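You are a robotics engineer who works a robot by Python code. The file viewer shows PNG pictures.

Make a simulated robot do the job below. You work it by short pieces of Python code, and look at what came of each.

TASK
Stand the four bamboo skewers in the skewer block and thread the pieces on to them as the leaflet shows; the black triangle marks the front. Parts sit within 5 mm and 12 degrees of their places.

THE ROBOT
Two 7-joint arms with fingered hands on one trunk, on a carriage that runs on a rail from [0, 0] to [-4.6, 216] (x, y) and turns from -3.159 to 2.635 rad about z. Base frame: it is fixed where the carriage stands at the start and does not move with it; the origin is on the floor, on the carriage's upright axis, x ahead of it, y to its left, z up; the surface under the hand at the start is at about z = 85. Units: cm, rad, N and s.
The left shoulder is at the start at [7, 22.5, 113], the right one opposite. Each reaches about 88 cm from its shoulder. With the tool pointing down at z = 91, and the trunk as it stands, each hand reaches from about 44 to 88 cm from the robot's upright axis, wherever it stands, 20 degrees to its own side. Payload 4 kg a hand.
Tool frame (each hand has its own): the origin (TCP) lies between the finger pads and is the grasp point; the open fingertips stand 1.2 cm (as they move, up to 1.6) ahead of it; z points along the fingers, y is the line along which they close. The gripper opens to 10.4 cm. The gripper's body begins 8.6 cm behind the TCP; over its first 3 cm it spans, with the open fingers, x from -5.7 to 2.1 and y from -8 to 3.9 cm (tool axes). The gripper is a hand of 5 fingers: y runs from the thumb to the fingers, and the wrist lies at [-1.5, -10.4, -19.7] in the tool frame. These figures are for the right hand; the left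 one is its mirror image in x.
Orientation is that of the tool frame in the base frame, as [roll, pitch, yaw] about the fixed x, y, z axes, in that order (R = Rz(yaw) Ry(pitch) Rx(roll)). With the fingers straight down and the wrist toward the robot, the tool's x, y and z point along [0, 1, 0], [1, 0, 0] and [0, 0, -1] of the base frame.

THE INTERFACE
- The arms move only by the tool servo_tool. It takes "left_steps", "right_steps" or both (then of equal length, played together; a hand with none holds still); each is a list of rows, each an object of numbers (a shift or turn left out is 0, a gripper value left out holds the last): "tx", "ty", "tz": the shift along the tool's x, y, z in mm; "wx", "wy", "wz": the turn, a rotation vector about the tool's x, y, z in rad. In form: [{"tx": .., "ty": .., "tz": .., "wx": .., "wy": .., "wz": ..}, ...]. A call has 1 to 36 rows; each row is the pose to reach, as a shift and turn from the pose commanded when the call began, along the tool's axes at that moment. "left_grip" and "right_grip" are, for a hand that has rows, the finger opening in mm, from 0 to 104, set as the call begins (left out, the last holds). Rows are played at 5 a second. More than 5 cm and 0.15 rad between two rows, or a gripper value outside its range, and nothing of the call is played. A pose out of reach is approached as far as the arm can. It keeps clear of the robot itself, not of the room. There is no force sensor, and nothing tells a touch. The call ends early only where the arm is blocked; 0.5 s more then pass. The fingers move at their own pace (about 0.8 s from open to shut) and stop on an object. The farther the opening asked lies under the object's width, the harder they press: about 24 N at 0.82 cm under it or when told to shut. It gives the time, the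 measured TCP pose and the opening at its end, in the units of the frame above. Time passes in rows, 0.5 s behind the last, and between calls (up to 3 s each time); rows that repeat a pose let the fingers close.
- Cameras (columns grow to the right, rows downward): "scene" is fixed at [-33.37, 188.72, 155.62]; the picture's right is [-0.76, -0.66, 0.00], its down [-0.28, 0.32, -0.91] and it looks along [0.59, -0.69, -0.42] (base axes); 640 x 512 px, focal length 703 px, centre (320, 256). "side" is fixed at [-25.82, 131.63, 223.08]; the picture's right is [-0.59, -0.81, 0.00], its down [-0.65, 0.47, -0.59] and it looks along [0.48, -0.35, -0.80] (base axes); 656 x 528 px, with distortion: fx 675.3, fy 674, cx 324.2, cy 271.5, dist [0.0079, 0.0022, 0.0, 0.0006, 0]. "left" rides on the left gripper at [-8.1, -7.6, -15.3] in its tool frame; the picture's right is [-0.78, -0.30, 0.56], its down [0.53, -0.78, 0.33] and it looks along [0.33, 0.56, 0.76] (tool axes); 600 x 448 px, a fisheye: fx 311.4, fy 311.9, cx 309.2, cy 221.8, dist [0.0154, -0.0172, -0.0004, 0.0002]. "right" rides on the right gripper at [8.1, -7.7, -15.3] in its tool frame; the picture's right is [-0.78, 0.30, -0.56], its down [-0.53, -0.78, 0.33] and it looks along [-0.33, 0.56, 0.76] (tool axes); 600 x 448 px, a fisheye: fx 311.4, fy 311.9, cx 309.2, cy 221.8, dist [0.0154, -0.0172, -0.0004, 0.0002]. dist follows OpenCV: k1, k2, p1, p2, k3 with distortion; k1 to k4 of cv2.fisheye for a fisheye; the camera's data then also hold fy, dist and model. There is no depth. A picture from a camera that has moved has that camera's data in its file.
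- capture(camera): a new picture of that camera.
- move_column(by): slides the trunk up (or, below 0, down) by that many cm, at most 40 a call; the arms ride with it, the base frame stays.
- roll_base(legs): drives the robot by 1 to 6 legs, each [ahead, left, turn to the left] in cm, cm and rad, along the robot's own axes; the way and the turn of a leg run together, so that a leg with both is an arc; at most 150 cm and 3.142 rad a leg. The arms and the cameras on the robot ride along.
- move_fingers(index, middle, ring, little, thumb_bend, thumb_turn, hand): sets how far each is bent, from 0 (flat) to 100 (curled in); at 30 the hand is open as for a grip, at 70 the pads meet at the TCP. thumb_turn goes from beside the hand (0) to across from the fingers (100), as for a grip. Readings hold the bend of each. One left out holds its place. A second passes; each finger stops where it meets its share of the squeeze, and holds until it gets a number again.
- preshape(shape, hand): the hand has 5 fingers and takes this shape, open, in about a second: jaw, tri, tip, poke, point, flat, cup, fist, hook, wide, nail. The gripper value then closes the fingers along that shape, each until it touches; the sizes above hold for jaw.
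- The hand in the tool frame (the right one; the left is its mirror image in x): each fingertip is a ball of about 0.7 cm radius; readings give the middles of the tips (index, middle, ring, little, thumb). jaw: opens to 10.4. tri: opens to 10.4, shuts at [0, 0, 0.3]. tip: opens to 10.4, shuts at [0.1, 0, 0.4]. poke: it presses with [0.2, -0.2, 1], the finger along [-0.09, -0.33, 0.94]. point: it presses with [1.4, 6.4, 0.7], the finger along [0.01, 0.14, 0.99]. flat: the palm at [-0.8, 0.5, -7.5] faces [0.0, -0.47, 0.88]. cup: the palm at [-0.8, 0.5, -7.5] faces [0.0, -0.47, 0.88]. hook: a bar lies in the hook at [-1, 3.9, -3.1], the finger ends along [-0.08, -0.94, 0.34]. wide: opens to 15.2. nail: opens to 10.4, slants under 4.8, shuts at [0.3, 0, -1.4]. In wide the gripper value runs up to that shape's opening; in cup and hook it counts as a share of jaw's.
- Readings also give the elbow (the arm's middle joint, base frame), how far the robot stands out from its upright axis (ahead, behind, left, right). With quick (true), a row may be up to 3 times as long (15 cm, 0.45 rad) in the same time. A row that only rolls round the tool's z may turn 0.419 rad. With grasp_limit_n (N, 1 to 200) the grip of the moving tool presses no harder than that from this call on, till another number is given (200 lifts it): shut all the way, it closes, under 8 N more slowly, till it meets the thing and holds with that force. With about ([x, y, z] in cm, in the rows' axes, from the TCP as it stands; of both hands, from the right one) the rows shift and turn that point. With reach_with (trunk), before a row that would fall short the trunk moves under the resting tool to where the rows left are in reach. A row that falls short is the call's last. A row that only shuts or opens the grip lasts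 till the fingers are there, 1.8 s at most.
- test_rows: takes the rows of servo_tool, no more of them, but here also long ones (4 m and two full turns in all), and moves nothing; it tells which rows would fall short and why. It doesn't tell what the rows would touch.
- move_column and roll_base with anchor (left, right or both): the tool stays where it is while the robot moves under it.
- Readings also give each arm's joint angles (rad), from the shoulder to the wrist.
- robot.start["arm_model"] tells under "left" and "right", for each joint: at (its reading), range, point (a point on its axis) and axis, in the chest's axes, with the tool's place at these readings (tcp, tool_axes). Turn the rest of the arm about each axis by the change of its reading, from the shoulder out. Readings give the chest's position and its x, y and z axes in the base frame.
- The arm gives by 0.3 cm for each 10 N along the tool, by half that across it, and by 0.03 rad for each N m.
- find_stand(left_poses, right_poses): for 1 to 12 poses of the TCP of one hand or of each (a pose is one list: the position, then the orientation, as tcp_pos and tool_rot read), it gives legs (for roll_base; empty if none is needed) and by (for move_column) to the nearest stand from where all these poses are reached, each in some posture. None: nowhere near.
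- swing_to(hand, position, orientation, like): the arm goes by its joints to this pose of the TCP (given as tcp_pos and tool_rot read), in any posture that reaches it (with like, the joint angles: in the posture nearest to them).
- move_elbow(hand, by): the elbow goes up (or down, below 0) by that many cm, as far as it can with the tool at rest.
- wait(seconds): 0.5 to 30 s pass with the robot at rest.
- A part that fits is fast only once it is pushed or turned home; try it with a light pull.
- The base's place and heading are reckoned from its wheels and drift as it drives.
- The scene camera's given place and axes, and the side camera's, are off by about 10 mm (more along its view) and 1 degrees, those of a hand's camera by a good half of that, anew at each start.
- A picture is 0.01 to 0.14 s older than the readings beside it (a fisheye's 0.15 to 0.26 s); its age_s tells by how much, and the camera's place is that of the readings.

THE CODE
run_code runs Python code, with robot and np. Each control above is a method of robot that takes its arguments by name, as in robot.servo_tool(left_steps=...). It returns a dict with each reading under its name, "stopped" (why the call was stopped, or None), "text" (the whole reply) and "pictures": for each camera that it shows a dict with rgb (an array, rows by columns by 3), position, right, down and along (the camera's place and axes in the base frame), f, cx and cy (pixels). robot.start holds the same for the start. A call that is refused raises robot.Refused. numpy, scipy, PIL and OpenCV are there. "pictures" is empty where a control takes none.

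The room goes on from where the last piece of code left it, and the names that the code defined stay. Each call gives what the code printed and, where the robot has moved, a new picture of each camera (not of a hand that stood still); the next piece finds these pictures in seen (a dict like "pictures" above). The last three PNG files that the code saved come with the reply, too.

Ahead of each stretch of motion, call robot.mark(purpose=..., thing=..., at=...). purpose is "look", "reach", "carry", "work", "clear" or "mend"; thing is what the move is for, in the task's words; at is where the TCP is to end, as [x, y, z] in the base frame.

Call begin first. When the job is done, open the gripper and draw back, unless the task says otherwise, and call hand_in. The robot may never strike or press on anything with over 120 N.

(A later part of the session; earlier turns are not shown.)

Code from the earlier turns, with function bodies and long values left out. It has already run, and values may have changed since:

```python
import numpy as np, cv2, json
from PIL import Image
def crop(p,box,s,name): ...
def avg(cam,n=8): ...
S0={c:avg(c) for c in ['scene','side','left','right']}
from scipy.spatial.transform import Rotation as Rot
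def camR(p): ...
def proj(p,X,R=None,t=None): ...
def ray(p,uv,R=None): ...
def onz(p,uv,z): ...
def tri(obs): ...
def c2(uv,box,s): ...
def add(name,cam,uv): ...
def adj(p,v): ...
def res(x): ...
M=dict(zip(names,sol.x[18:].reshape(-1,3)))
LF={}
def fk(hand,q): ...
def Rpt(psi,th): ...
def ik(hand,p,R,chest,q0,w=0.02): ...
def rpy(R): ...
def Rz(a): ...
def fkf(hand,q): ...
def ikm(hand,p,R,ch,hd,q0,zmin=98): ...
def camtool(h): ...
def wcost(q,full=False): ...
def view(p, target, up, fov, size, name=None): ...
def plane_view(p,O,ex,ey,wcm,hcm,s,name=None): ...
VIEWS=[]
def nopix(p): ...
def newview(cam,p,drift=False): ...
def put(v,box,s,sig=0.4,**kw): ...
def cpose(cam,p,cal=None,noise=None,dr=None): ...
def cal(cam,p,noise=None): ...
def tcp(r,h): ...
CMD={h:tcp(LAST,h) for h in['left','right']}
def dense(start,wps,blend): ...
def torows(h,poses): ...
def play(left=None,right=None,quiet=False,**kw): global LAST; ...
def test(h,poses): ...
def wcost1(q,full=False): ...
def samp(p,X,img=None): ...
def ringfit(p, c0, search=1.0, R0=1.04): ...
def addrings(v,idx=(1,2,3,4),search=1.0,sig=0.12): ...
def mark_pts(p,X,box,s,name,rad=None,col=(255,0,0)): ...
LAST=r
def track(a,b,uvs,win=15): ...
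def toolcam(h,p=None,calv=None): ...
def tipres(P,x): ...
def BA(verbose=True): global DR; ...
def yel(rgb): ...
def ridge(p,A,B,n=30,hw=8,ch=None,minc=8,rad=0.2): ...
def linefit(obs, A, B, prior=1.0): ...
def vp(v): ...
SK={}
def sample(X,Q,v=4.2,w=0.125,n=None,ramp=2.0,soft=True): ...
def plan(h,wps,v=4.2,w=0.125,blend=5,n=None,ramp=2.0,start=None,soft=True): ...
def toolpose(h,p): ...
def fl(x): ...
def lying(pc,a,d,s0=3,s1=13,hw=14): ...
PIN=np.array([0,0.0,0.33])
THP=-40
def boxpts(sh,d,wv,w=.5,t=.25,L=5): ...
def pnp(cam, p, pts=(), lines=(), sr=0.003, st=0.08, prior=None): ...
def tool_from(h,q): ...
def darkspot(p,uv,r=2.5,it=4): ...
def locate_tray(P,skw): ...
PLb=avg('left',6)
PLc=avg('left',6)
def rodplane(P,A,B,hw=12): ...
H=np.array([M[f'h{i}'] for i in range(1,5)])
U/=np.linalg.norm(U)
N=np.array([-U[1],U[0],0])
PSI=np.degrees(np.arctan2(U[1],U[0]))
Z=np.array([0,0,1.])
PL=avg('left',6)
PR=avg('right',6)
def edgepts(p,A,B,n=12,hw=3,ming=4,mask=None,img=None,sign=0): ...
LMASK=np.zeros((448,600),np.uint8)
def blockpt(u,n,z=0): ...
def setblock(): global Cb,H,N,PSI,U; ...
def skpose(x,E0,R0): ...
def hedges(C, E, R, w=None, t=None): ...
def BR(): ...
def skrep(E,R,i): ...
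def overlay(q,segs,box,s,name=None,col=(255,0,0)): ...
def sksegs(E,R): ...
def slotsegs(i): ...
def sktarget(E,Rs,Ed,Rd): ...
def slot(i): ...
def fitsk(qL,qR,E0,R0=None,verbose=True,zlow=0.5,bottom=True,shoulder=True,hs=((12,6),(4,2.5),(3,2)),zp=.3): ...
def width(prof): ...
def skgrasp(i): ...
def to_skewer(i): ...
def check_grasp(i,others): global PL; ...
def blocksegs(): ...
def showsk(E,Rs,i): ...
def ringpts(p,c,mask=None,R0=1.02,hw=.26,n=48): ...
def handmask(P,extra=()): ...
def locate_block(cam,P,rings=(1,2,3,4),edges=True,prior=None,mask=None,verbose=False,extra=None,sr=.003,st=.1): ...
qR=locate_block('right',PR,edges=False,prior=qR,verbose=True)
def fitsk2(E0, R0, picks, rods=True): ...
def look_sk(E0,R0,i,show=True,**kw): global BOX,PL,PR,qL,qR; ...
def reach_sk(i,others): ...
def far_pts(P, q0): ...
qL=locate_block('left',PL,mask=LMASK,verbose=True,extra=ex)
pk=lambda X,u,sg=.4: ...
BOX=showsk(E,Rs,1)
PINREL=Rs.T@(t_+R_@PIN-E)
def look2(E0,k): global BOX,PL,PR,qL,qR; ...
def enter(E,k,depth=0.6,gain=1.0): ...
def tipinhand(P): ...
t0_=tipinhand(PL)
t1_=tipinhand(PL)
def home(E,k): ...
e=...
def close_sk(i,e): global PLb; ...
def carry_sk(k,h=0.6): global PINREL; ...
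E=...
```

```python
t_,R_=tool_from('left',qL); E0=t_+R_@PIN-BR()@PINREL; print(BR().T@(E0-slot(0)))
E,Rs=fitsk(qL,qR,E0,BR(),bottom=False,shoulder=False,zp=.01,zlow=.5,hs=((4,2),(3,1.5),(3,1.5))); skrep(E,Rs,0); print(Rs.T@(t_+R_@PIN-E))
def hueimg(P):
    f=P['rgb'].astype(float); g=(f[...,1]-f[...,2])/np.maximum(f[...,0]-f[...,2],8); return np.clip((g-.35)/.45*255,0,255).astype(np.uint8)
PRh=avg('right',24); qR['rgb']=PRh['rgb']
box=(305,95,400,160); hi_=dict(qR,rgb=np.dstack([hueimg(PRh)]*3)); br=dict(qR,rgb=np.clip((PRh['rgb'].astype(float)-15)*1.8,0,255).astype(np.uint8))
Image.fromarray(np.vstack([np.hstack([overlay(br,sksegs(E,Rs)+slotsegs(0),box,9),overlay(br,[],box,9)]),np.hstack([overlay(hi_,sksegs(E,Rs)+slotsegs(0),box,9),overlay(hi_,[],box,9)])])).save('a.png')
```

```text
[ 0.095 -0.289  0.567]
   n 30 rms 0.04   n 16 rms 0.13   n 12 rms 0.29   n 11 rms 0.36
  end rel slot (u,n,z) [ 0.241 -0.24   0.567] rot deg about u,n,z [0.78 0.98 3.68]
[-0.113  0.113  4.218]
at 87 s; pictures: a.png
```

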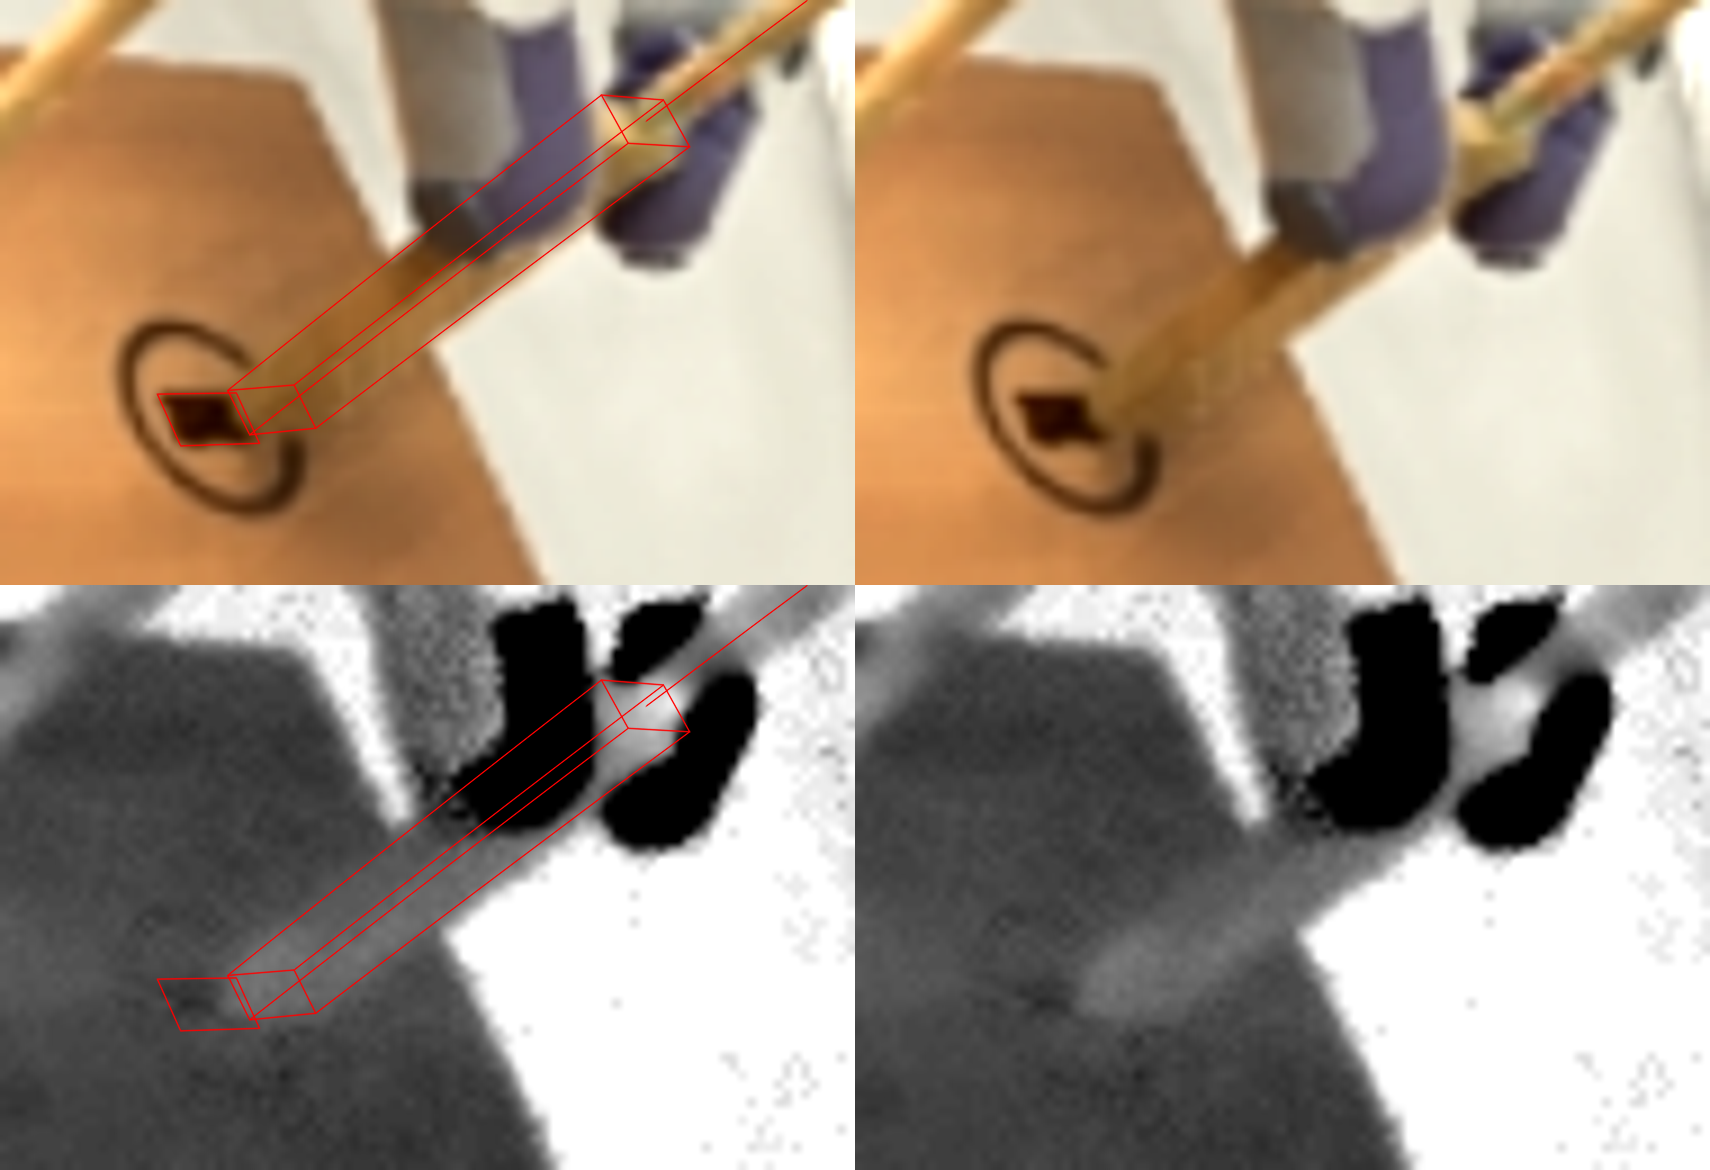

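```python
PINREL=Rs.T@(t_+R_@PIN-E)
yaw=Rot.from_matrix(BR().T@Rs).as_rotvec()[2]; Rs_=Rot.from_rotvec([0,0,-yaw*.8]).as_matrix()@Rs
Ed=slot(0)+0.3*Z; tg=sktarget(E,Rs_,Ed,BR())
r=play(left=plan('left',[tg],v=.6,w=.04))
def look3(k):
    global PL,PR,qL,qR,BOX
    PL=avg('left',6); PR=avg('right',16)
    qR=locate_block('right',PR,edges=False,prior=qR); qL=locate_block('left',PL,mask=LMASK)
    t_,R_=tool_from('left',qL); print('  hand by pnp - cmd (u,n,z)',BR().T@(t_-CMD['left'][0]),'cost',round(qL['cost'],1))
    E0=t_+R_@PIN-BR()@PINREL
    E,Rs=fitsk(qL,qR,E0,BR(),bottom=False,shoulder=False,zp=.01,zlow=max(.6,slot(k)[2]-E0[2]+.6),hs=((4,2),(3,1.5),(3,1.5))); skrep(E,Rs,k); print('  pin rel skewer',Rs.T@(t_+R_@PIN-E))
    br=dict(qR,rgb=np.clip((PR['rgb'].astype(float)-15)*1.7,0,255).astype(np.uint8)); box=(305,95,400,160)
    Image.fromarray(np.hstack([overlay(br,sksegs(E,Rs)+slotsegs(k),box,9),overlay(br,[],box,9)])).save('a.png'); return E,Rs
E,Rs=look3(0)
```

```text
left n 4 t 87.8 tcp [64.04 54.73 94.37] err [-0.008 -0.038 -0.034] mrad [ 1.3 -1.1  0.7] open 0.7 q [ 0.99  0.17 -1.36  1.46  0.02 -1.05  2.34] elb [33.9, 92.8, 105.58] chest 123.97
  hand by pnp - cmd (u,n,z) [ 0.087 -0.094 -0.079] cost 1.8
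   n 30 rms 0.04   n 16 rms 0.13   n 10 rms 0.35   n 12 rms 0.37
  end rel slot (u,n,z) [0.111 0.163 0.25 ] rot deg about u,n,z [ 0.18 -0.04  3.32]
  pin rel skewer [-0.121  0.123  4.217]
at 88 s; pictures: scene, left, side, a.png
```

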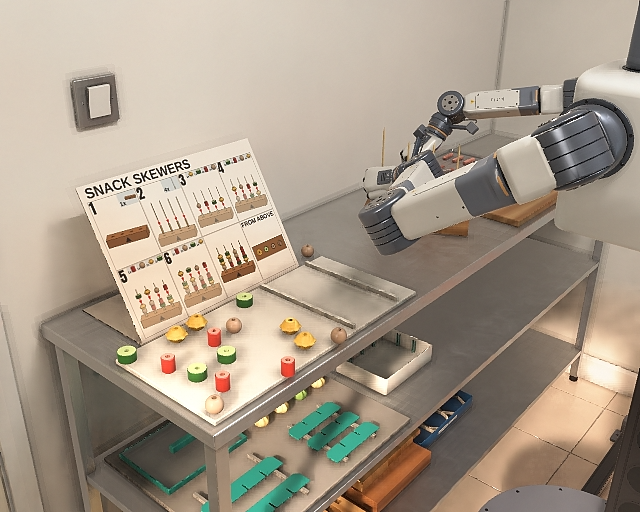

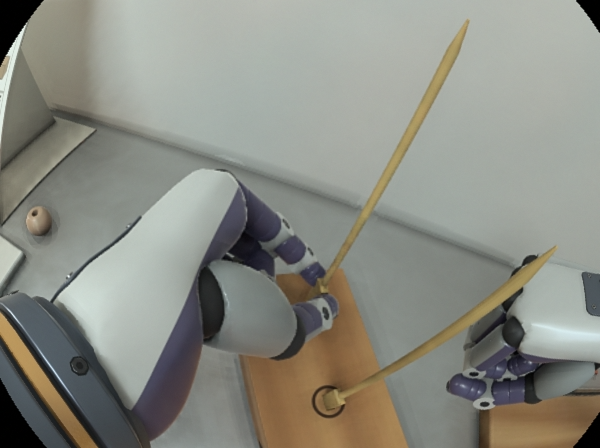

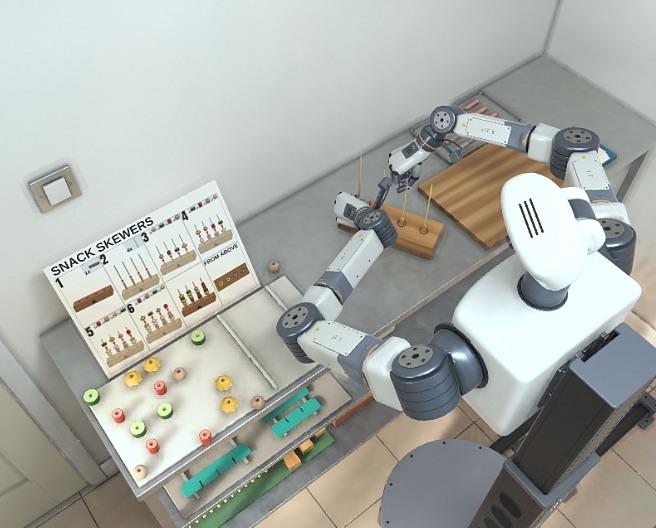

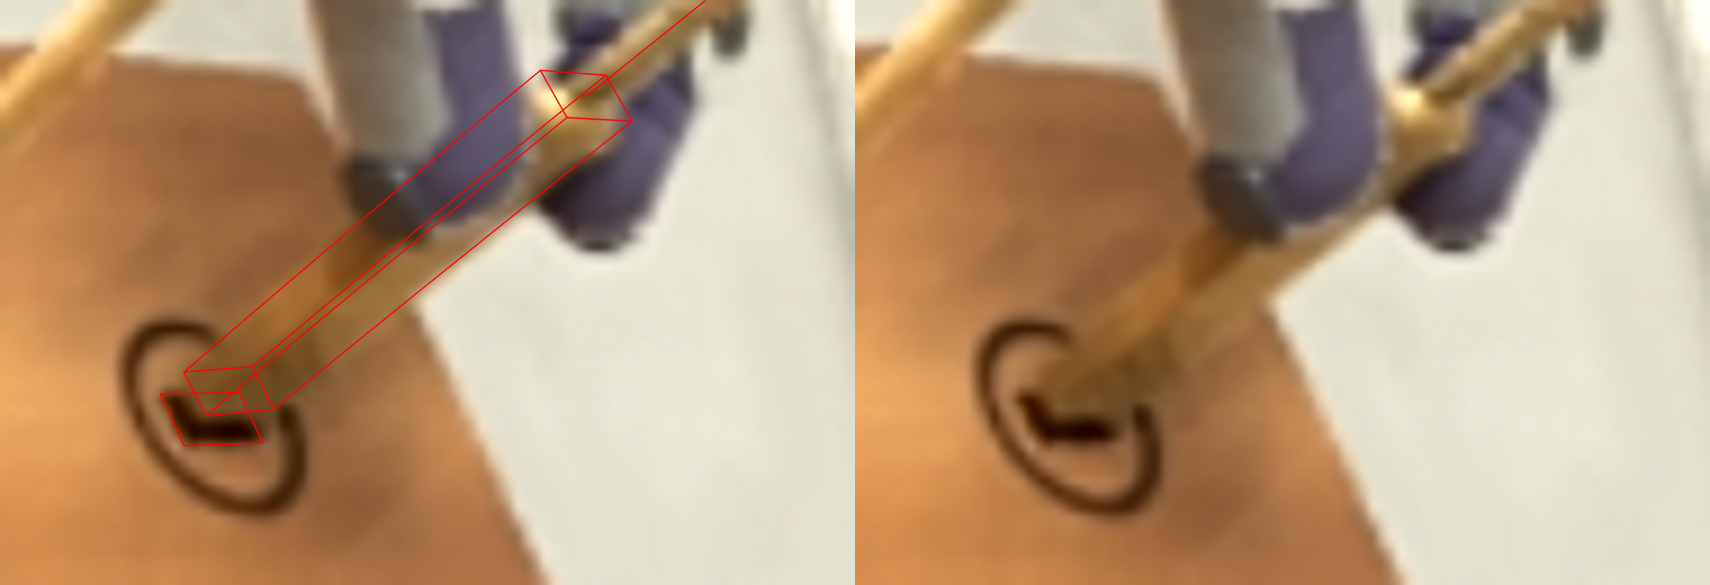

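```python
t0_=tipinhand(PL); k=0
T,R=CMD['left']; e=BR().T@(E-slot(k)); T1=T-(0.09*U+0.17*N); h=.25; depth=.55
robot.mark(purpose='work',thing='bamboo skewer',at=fl(slot(k)+1.4*Z))
r=play(left=[(T1-.02*Z,R),(T1-(h-.1)*Z,R),(T1-(h+.1)*Z,R),(T1-(h+depth-.15)*Z,R),(T1-(h+depth-.02)*Z,R),(T1-(h+depth)*Z,R)])
E,Rs=look3(0); print(t0_,tipinhand(PL))
```

```text
left n 6 t 89.1 tcp [64.05 54.68 93.65] err [-0.002  0.105  0.046] mrad [ 3.  -0.1  0.7] open 0.7 q [ 0.97  0.17 -1.37  1.45  0.   -1.04  2.34] elb [33.47, 92.67, 105.2] chest 123.97
  hand by pnp - cmd (u,n,z) [ 0.062  0.019 -0.039] cost 0.6
   n 28 rms 0.05   n 16 rms 0.07   n 7 rms 0.54   n 11 rms 0.4
  end rel slot (u,n,z) [-0.01   0.008 -0.51 ] rot deg about u,n,z [-1.43 -0.06  6.02]
  pin rel skewer [-0.103  0.108  4.222]
[469  19] [461  15]
at 89 s; pictures: scene, left, side, a.png
```

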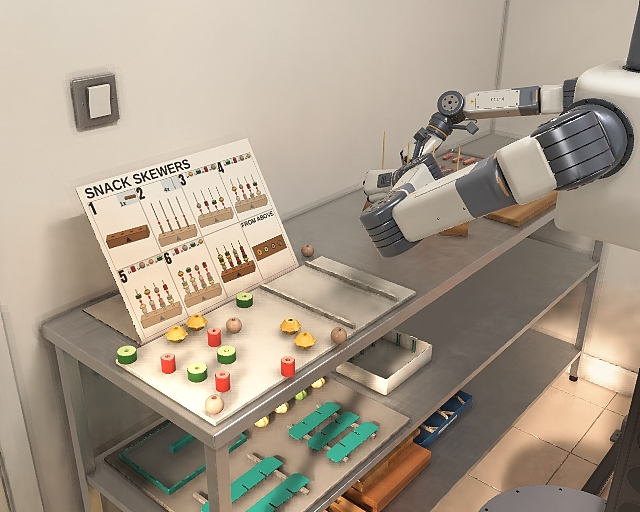

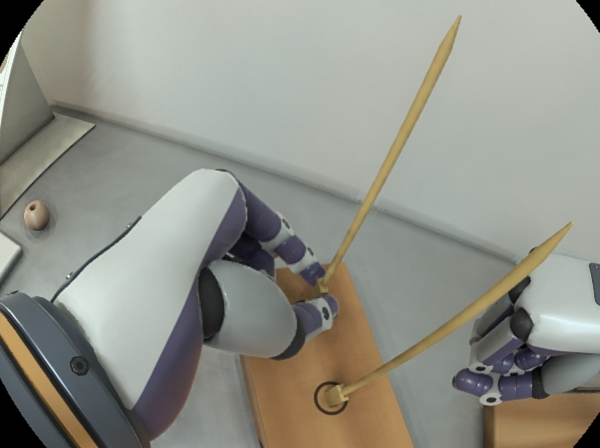

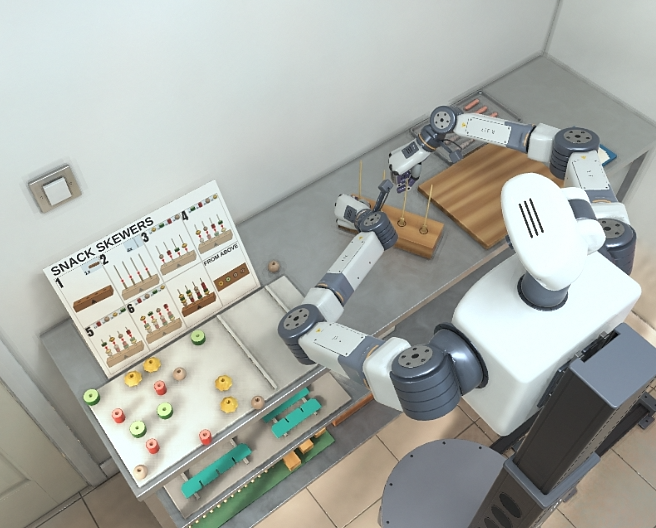

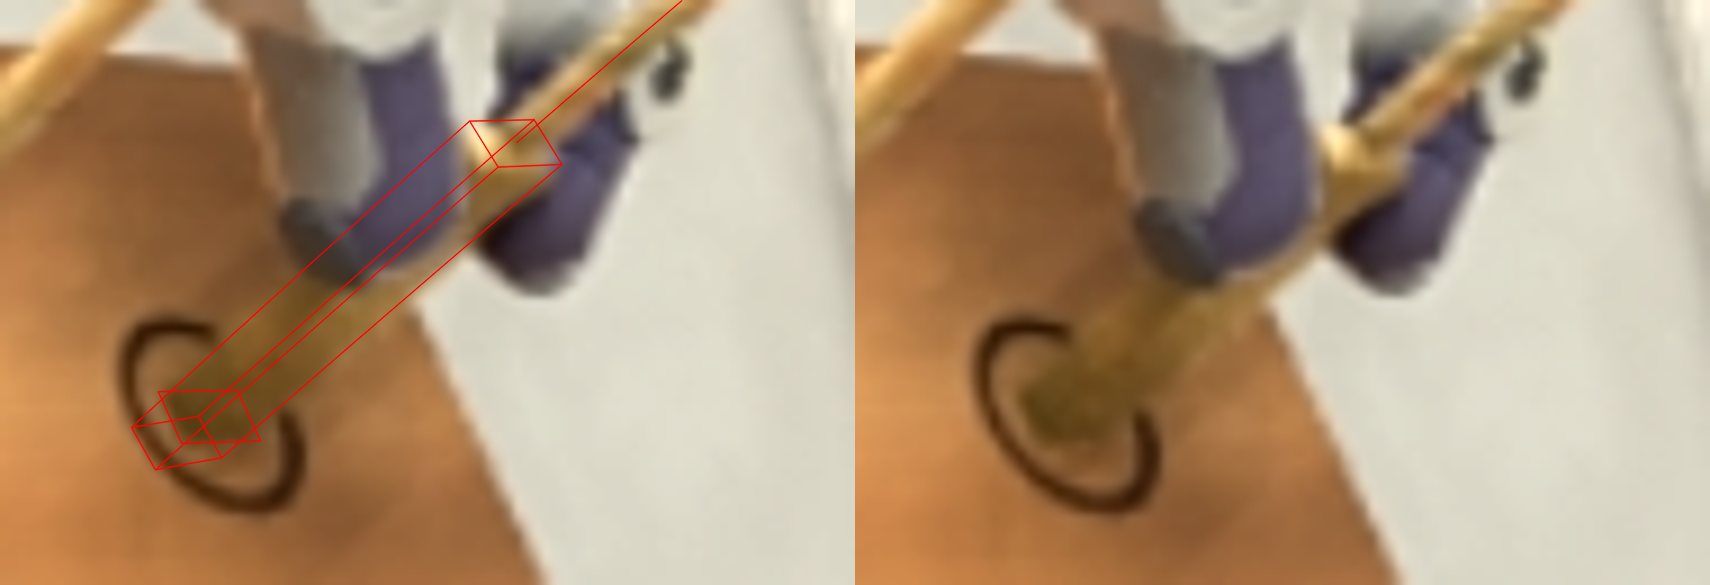

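```python
E,Rs=home(E+0.14*N,0)
for n in M:
    if n[0] in 'GYRB' and len(n)==2: print(n,M[n])
```

```text
left n 7 t 90.9 tcp [64.13 54.5  91.29] err [0.022 0.012 0.226] mrad [ 1.3 -1.1  0.7] open 0.71 q [ 0.94  0.15 -1.37  1.4  -0.05 -1.    2.36] elb [33.03, 92.05, 104.03] chest 123.97
left n 1 t 92.3 tcp [64.01 54.57 91.08] err [-0.098  0.082  0.016] mrad [ 3.  -0.1  0.7] open 2.78 q [ 0.93  0.15 -1.37  1.4  -0.05 -1.    2.36] elb [33.03, 92.05, 104.03] chest 123.97
  hand by pnp - cmd (u,n,z) [-0.038 -0.016 -0.033] [ 2.7 -0.1  2.8] cost 1.5 1.9
   n 24 rms 0.07   n 16 rms 1.01   n 12 rms 0.23   n 9 rms 0.64
  end rel slot (u,n,z) [ 0.378 -0.32  -3.   ] rot deg about u,n,z [-3.41 -2.09  4.22]
  pin rel skewer [-0.431  0.18   4.21 ]
([302, 100, 369, 158], 10)
G1 [ 57.299 107.82   87.674]
G2 [ 58.035 134.487  87.667]
G3 [ 45.505 123.     87.667]
G4 [ 45.15  129.729  87.67 ]
Y1 [ 57.036 119.928  88.62 ]
Y2 [ 56.518 125.021  88.618]
Y3 [ 43.433 109.248  88.613]
Y4 [ 38.232 110.978  88.627]
R1 [ 50.655 121.229  88.696]
R2 [ 50.213 131.713  88.691]
R3 [ 39.676 128.992  88.687]
R4 [ 34.759 118.947  88.694]
B1 [ 51.429 116.007  87.123]
B2 [ 36.304 133.655  87.134]
B3 [ 35.006 105.596  87.107]
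B4 [64.499 81.64  86.208]
at 92 s; pictures: scene, left, side, a.png
```

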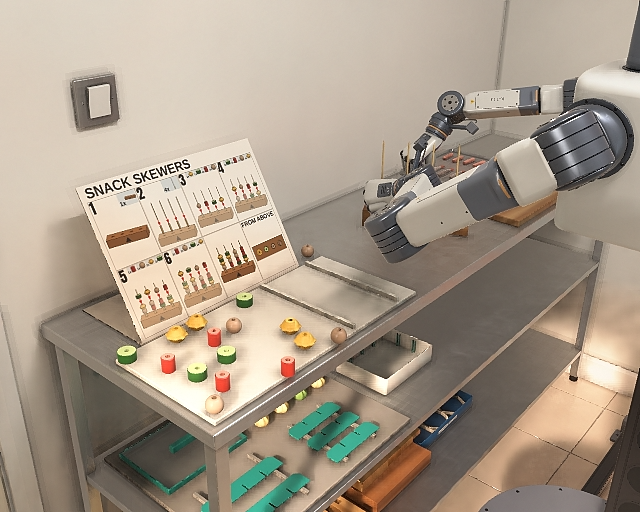

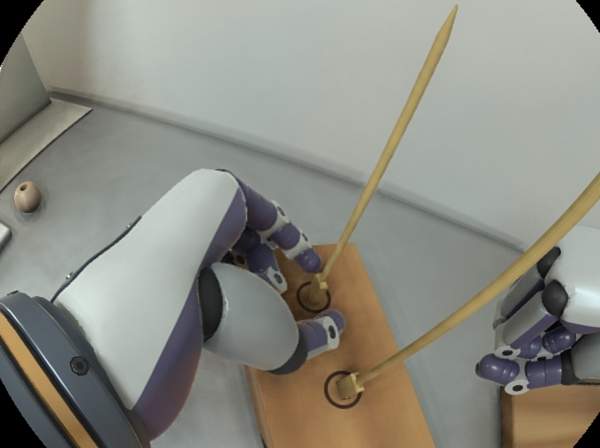

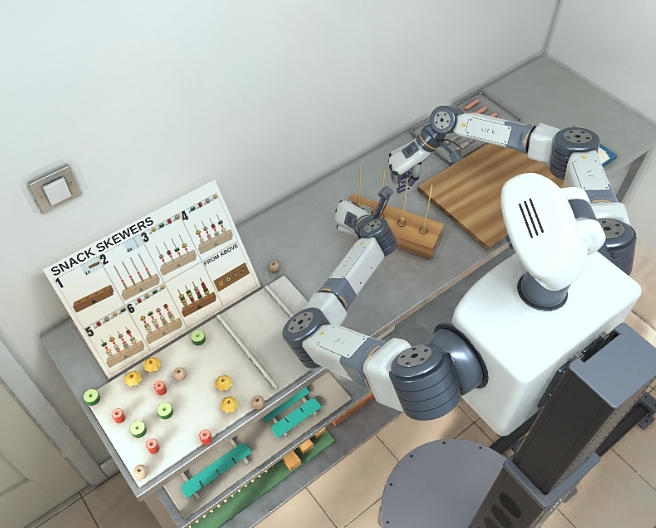

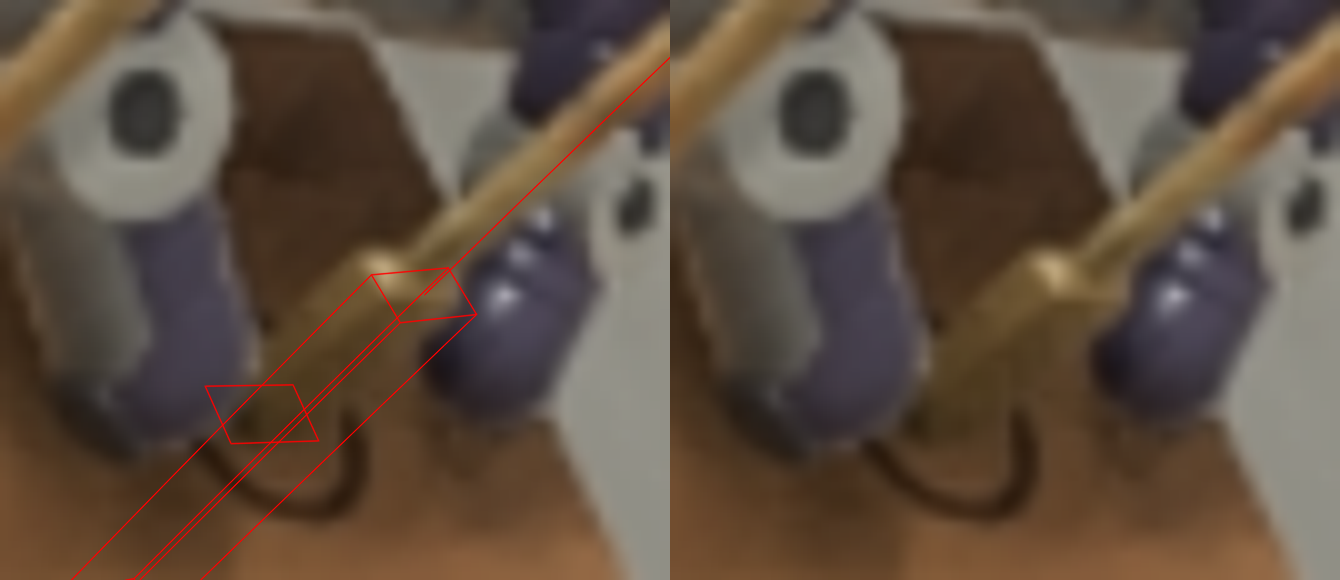

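```python
qf=cal('left',PLb)
fx=M['f4']-M['f1']; fx/=np.linalg.norm(fx); ey=LF['BL']-LF['TL']; ey-=fx*(ey@fx); ey/=np.linalg.norm(ey)
i1=plane_view(qf,M['f1']-1.5*fx-1.5*ey,fx,ey,9.5,3,150); i2=plane_view(cal('left',PLc),M['f1']-1.5*fx-1.5*ey,fx,ey,9.5,3,150)
Image.fromarray(np.vstack([i1,i2])).save('a.png')
v3=vp(VIEWS[3]); ims=[plane_view(v3,M[n]*[1,1,0]+[3,3,87.0],[0,-1,0],[-1,0,0],6,6,60) for n in('Y1','Y2','Y3','Y4')]
sc=cal('scene',S0['scene']); ims2=[view(sc,M[n]-1.5*Z,Z,np.degrees(6/np.linalg.norm(M[n]-sc['position'])),(360,360)) for n in('Y1','Y2','Y3','Y4')]
Image.fromarray(np.vstack([np.hstack(ims),np.hstack(ims2)])).save('b.png')
crop(PLc,(260,270,390,440),6,'c.png')
```

```text
at 92 s; pictures: a.png, b.png, c.png
```

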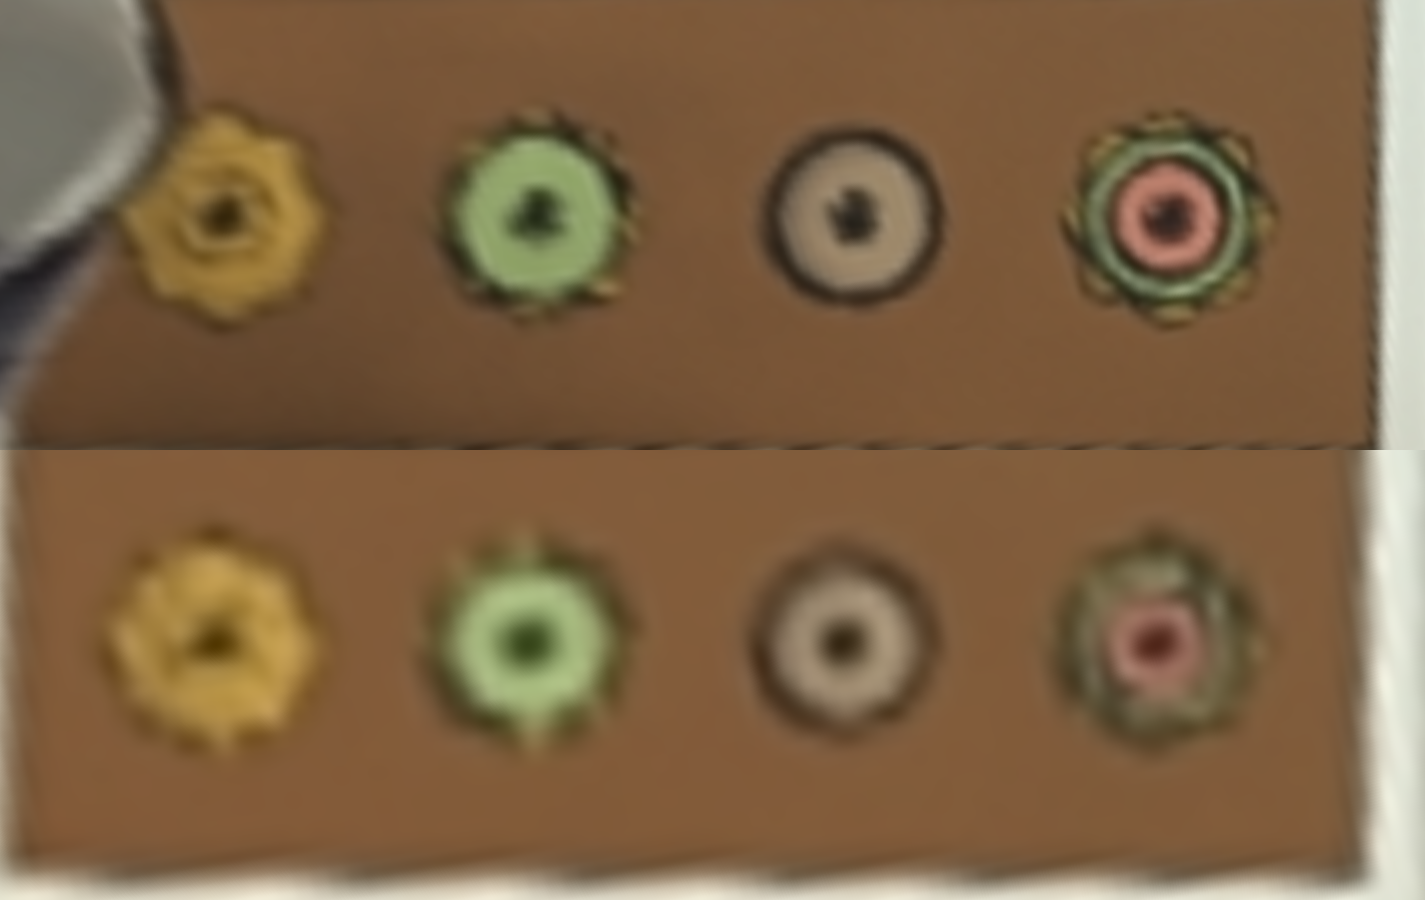

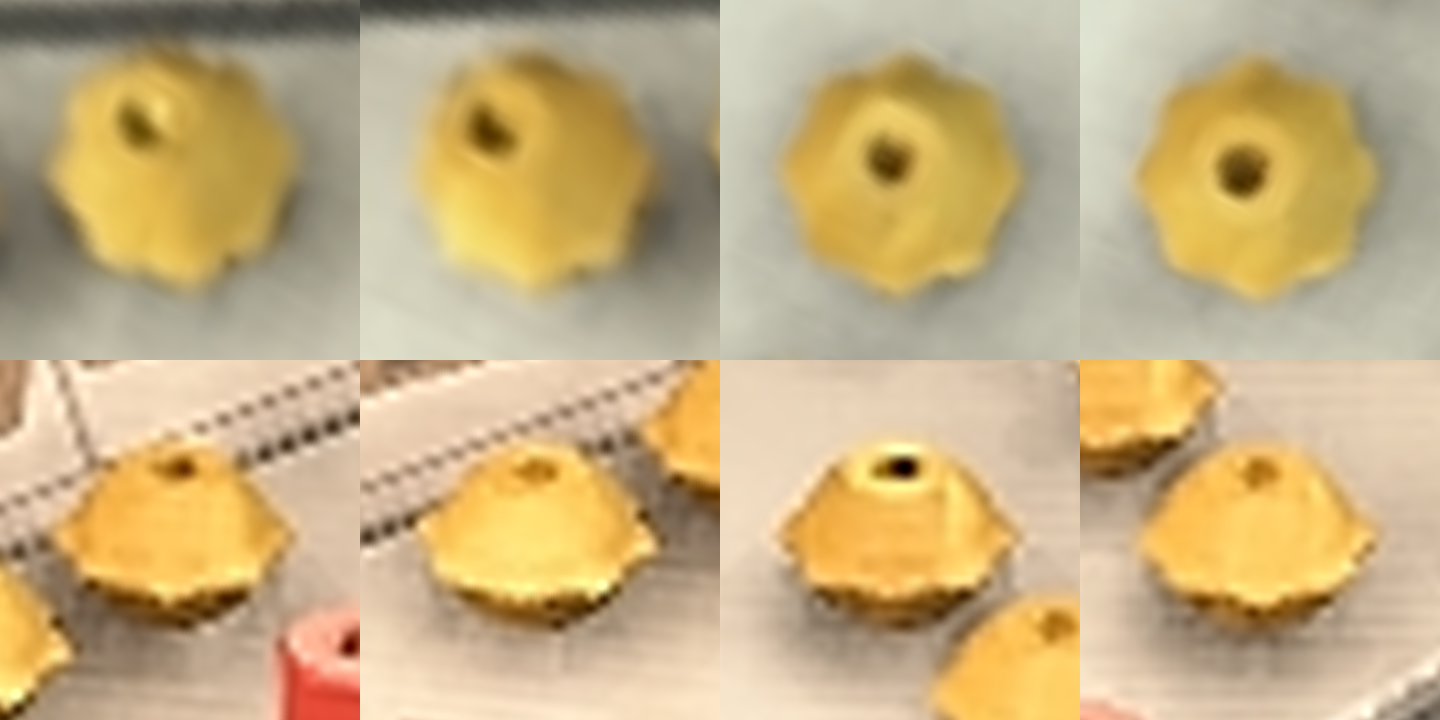

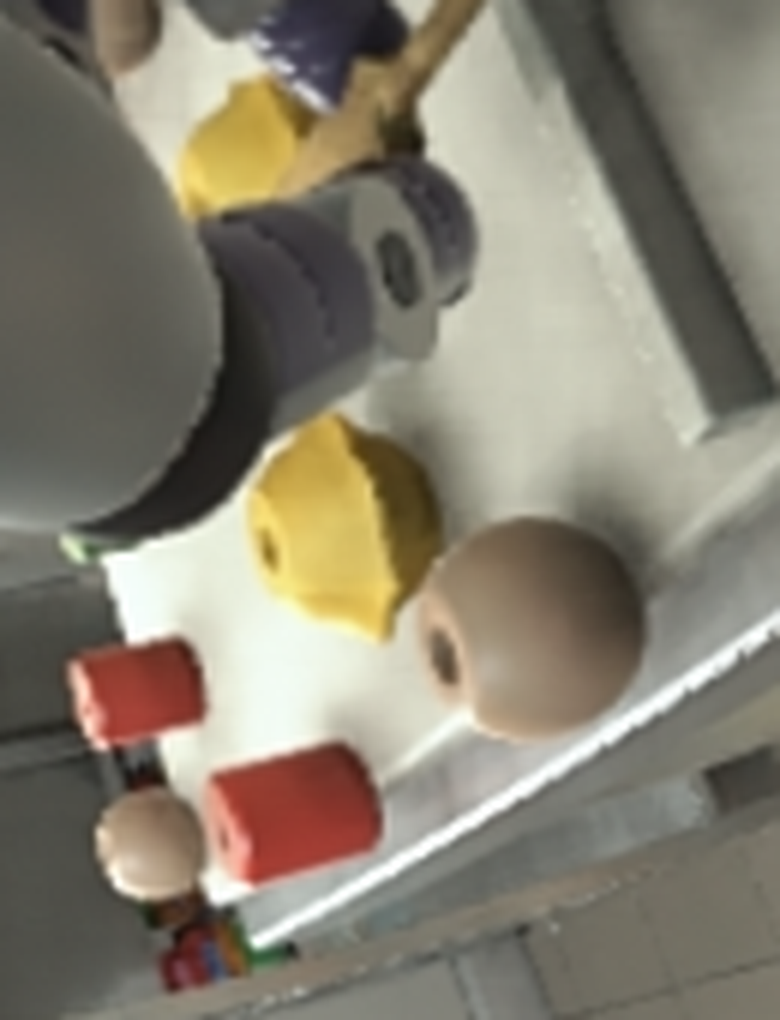

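```python
def hand_balls(gap):
    g=gap/2; caps=[]
    it=np.array([0,g+.66,.35]); dip=np.array([-.15,it[1]+.85-.04*gap,-1.45]); pip=np.array([-.35,2.7+.33*gap,-3.9]); mcp=np.array([-.6,3.0,-8.2])
    caps+=[(it,dip,.75),(dip,pip,.85),(pip,mcp,1.05)]
    tt=np.array([0,-g-.8,.3]); ip=np.array([0,tt[1]-.75+.04*gap,-1.8]); tm=np.array([.1,-3.2-.24*gap,-4.9]); tb=np.array([0,-3.8,-9.5])
    caps+=[(tt,ip,.92),(ip,tm,1.0),(tm,tb,1.6)]
    for tip,d,p,m in (((.9,-.36,-4.7),(1.0,.6,-3.3),(1.1,2.9,-3.7),(1.1,3.1,-8.1)),((2.5,-.7,-5.5),(2.6,.2,-3.9),(2.8,2.5,-4.0),(2.8,3.0,-8.3)),((3.6,-.8,-6.2),(3.8,-.2,-4.8),(4.3,1.6,-4.5),(4.5,2.7,-8.6))):
        tip,d,p,m=map(np.array,(tip,d,p,m)); caps+=[(tip,d,.8),(d,p,.9),(p,m,1.1)]
    for x in(-.7,1.7,4.2): caps.append((np.array([x,2.3,-8.8]),np.array([.5+x*.55,-4.5,-12.5]),1.7))
    caps+=[(np.array([1.5,-5,-13.]),np.array([1.5,-10.4,-19.7]),4.0),(np.array([-2,-9,-18.]),np.array([-8.5,-8.5,-16.7]),1.3),(np.array([-8.6,-8.4,-16.4]),np.array([-8.7,-8.6,-16.7]),2.7)]
    P=[];Rr=[]
    for a_,b_,r_ in caps:
        for t in np.linspace(0,1,6): P.append(a_+t*(b_-a_)); Rr.append(r_)
    return np.array(P),np.array(Rr)
DIM={'G':(1.8,2.0),'R':(1.2,3.0),'B':(1.5,2.85),'Y':(2.0,2.95)}
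ZT=85.69
def pbase(n): return np.array([M[n][0],M[n][1],ZT if n!='B4' else 84.85])
def pdist(P,kind,b):
    r,h=DIM[kind]; rho=np.hypot(P[:,0]-b[0],P[:,1]-b[1]); z=P[:,2]-b[2]
    cyl=lambda r,z0,z1:np.hypot(np.maximum(rho-r,0),np.maximum(np.maximum(z-z1,z0-z),0))
    if kind=='B': return np.hypot(rho,z-h/2)-1.5
    if kind=='Y': return np.minimum(np.minimum(np.hypot(rho,z-h/2)-1.72,cyl(2.0,1.35,1.6)),cyl(.9,0,h))
    return cyl(r,0,h)
LO=np.array([61.55,87.25,85.0]); lup=np.array([np.sin(np.radians(30)),0.012,np.cos(np.radians(30))]); lal=np.array([-0.023,1,0]); ln=np.cross(lal,lup); ln/=np.linalg.norm(ln)
print('leaflet check',(M['f1']-LO)@ln,(M['f4']-LO)@ln, (M['f4']-LO)@lal)
def leafdist(P):
    d=P-LO; a=d@lal; b=d@lup; c=d@ln
    return np.sqrt(np.maximum(np.maximum(-a,a-42),0)**2+np.maximum(np.maximum(-b,b-30.5),0)**2+c**2)
GZ={'G':1.25,'R':1.6,'B':1.42,'Y':1.47}
def gpose(n,psi,th,dz=0):
    R=Rpt(psi,th); c=pbase(n)+[0,0,GZ[n[0]]+dz]; return c-R@PIN,R
def clearance(n,psi,th,left,extra=1.2):
    T,R=gpose(n,psi,th); P,Rr=hand_balls(2*DIM[n[0]][0]+extra); W=T+P@R.T; out={'leaf':(leafdist(W)-Rr).min()}
    for m in left:
        if m!=n: out[m]=(pdist(W,m[0],pbase(m))-Rr).min()
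    k=min(out,key=out.get); return out[k],k
LEFT=[f'{c}{i}' for c in 'GRBY' for i in(1,2,3,4)]
print('psi ',*[f'{p:6d}' for p in range(0,100,10)])
for n in LEFT: print(n,' ',*['%4.1f%-2s'%(lambda c:(c[0],c[1][:2]))(clearance(n,p,25,LEFT)) for p in range(0,100,10)])
```

```text
leaflet check -0.00786757515201992 -0.012278542407122563 2.887569932955443
psi       0     10     20     30     40     50     60     70     80     90
G1    0.8le  0.9le  1.0le  1.2le  1.4le  1.7le  2.1le  2.5le  3.0le  3.4le
G2    3.3R2  2.8R2  2.4R2  2.2R2  2.1R2  2.1R2  2.2R2  2.6R2  2.4R2  1.6R2
G3    0.7R1  0.7G4  0.7G4  0.7G4  0.8G4  0.4R3  0.2R3  0.5R3  0.7G4  0.7G4
G4   -0.2R2 -0.4R2 -0.5R3 -0.4R3  0.0R3  0.5R3  1.2R3  0.9R3  0.4R3  0.2R3
R1    0.1G3  0.3G3  0.6G3  1.1G3  1.5G3  1.5G3  1.2B1  0.8B1  0.5B1  0.3B1
R2    0.5G4  0.2G4  0.0G4 -0.1G4  0.0G4  0.3G4  0.6G4  1.0G4  1.5G4  1.5G4
R3    0.3G4  0.3G4  0.5G4  0.8G4  0.4B2  0.2B2  0.3B2  0.4B2  0.7B2  1.2B2
R4    3.0R3  3.6R3  4.4R3  4.9R3  5.3R3  5.0Y4  4.5Y4  4.1Y4  3.8Y4  3.5Y4
B1    0.3R1 -0.0R1 -0.1R1 -0.1R1  0.1R1  0.1R1  0.3R1  0.2R1 -0.2R1 -0.3R1
B2    2.7R3  3.2R3  3.7R3  4.2R3  4.1R3  3.7R3  3.2R3  2.7R3  2.2R3  1.7R3
B3    0.1Y4  0.3Y4  0.8Y4  1.0Y4  0.7Y4  0.6Y4  0.6Y4  0.8Y4  1.0Y4  1.4Y4
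B4   -1.3le -1.2le -1.1le -0.8le -0.4le  0.2le  0.4le  0.3le  0.5le  1.0le
Y1    0.3R1  0.1Y2 -0.1Y2 -0.0Y2 -0.1Y2  0.2Y2  0.2Y2 -0.3Y2 -0.6Y2 -0.8Y2
Y2    1.1le  1.1le  1.2le  1.1R1  0.8R1  0.8Y1  0.2Y1 -0.4Y1 -0.8Y1 -0.9Y1
Y3   -0.5Y4 -0.1Y4  0.4Y4  0.9Y4  1.5Y4  1.0Y4  0.6Y4  0.3Y4 -0.1Y4 -0.2Y4
Y4   -0.2Y3  0.3Y3  0.8Y3  0.8R4  0.6R4  0.5B3  0.4B3  0.4B3  0.6B3  0.9B3
at 92 s; pictures: none, as the robot has not moved
```

```python
TH=25
def piece_segs(kind,c,ax=np.array([0,0,1.])):
    # c: centre of the piece
    r,h=DIM[kind]; a=np.cross(ax,[1,0,0]); a/=np.linalg.norm(a); b=np.cross(ax,a); an=np.linspace(0,2*np.pi,37); D=np.cos(an)[:,None]*a+np.sin(an)[:,None]*b
    S=[c+ax*h/2+.4*D]
    if kind in 'GR': S+=[c+ax*h/2+r*D,c-ax*h/2+r*D]
    if kind=='Y': S+=[c+2.0*D,c+ax*h/2+.88*D]
    return S
def ball_seg(q,c,r=1.5):
    d=c-q['position']; L=np.linalg.norm(d); d/=L; a=np.cross(d,Z); a/=np.linalg.norm(a); b=np.cross(d,a); an=np.linspace(0,2*np.pi,37)
    return [c+r*L/np.sqrt(L*L-r*r)*(np.cos(an)[:,None]*a+np.sin(an)[:,None]*b)]
def path_clear(poses,gap,left,skip=(),stacks=None):
    P,Rr=hand_balls(gap); best=(9,'')
    for T,R in poses:
        W=T+P@R.T; c=[((leafdist(W)-Rr).min(),'leaf')]+[((pdist(W,m[0],pbase(m))-Rr).min(),m) for m in left if m not in skip]
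        for k in range(4):
            z=W[:,2]; c.append(((np.hypot(np.hypot(W[:,0]-H[k][0],W[:,1]-H[k][1]),np.maximum(z-106.7,0))-Rr-.2).min(),f'sk{k+1}'))
        best=min(best,min(c))
    return round(float(best[0]),2),best[1]
def reach_piece(n,psi,th=TH,extra=1.3,go=True,dz=0,back=7):
    T,R=gpose(n,psi,th,dz); T0,R0=CMD['left']; gap=2*DIM[n[0]][0]+extra
    w1=T0+back*N+2.0*Z; w2=T+7*Z
    pL=plan('left',[(w1,R0),(w2,R),(T,R)],blend=[4,4.2])
    tt=robot.test_rows(left_steps=torows('left',pL))['text']; print(len(pL),tt.split('\n')[0],'clear',path_clear(pL[2:],gap,LEFT,(n,)),'own',path_clear(pL[-8:],gap,[n]))
    assert 'every row is in reach' in tt
    if not go: return pL
    robot.mark(purpose='reach',thing=NAME[n[0]],at=fl(T))
    r=play(left=pL,left_grip=round(gap*10)); print(r['left_fingertips'])
NAME={'G':'green piece','R':'red piece','B':'ball piece','Y':'yellow piece'}
def holefit(q,X,ax=Z,rad=0.75):
    # dark blob of the top hole near X on the plane through X
    g=q['rgb'].astype(float).mean(2); a=np.cross(ax,[1,0,0]); a/=np.linalg.norm(a); b=np.cross(ax,a); o=np.arange(-rad,rad+.001,.03); xx,yy=np.meshgrid(o,o); rr=np.hypot(xx,yy); c=np.array(X,float)
    for it in range(5):
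        I=samp(q,c+xx[...,None]*a+yy[...,None]*b,g); m=rr<(rad if it<1 else .58); bg=np.median(I[(rr>.5)&(rr<.66)]) if it else np.percentile(I[m],65); lo_=np.percentile(I[m],8)
        w=np.clip((bg-.2*(bg-lo_)-I)/(.35*(bg-lo_)),0,1)*m; c=c+a*(w*xx).sum()/w.sum()+b*(w*yy).sum()/w.sum()
    return c,np.sqrt(w.sum()*.03**2/np.pi)
def handcam(P):
    # left camera placed by the mean of commanded pose and both readings
    tp,tR=toolpose('left',P); rp,rR=tcp(LAST,'left'); T=(tp+rp+CMD['left'][0])/3; R=Rot.from_matrix(np.array([tR,rR,tR])).mean().as_matrix()
    tc=toolcam('left',P); q=dict(tc); q['position']=T+R@tc['position']; q['right'],q['down'],q['along']=(R@camR(tc)).T; return q,T,R
def see_piece(n,name='a.png'):
    global PL
    PL=avg('left',6); q,T,R=handcam(PL); h=DIM[n[0]][1]; top,hr=holefit(q,pbase(n)+h*Z); c=top-h/2*Z
    e=c-(T+R@PIN); x0=np.cross(Z,R[:,1]); print('  hole r',round(hr,2),'moved from map',top-pbase(n)-h*Z,'centre - pin (y,x0,z)',np.array([e@R[:,1],e@x0,e[2]]))
    S=piece_segs(n[0],c)+(ball_seg(q,c) if n[0]=='B' else [])+[[T+R@[0,-3,.33],T+R@[0,3,.33]]]
    overlay(q,S,(255,210,385,355),7,name); return e,q,c
reach_piece('G1',40)
e,q,c=see_piece('G1')
```

```text
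18 every row is in reach clear (1.37, 'leaf') own (0.53, 'G1')
left n 18 t 96.2 tcp [ 57.14 107.94  87.4 ] err [-0.069  0.014  0.161] mrad [-1.4  0.7 -4.6] open 4.88 q [ 0.97  1.25 -1.41  1.69  0.59 -0.68  1.78] elb [15.75, 120.3, 117.52] chest 124.18
[[0.03, 3.11, 0.4], [0.81, -0.29, -4.72], [2.51, -0.71, -5.55], [3.6, -0.92, -6.11], [0.05, -3.39, 0.28]]
  hole r 0.43 moved from map [0.03  0.024 0.   ] centre - pin (y,x0,z) [ 0.077 -0.004 -0.373]
at 96 s; pictures: scene, left, side, a.png
```

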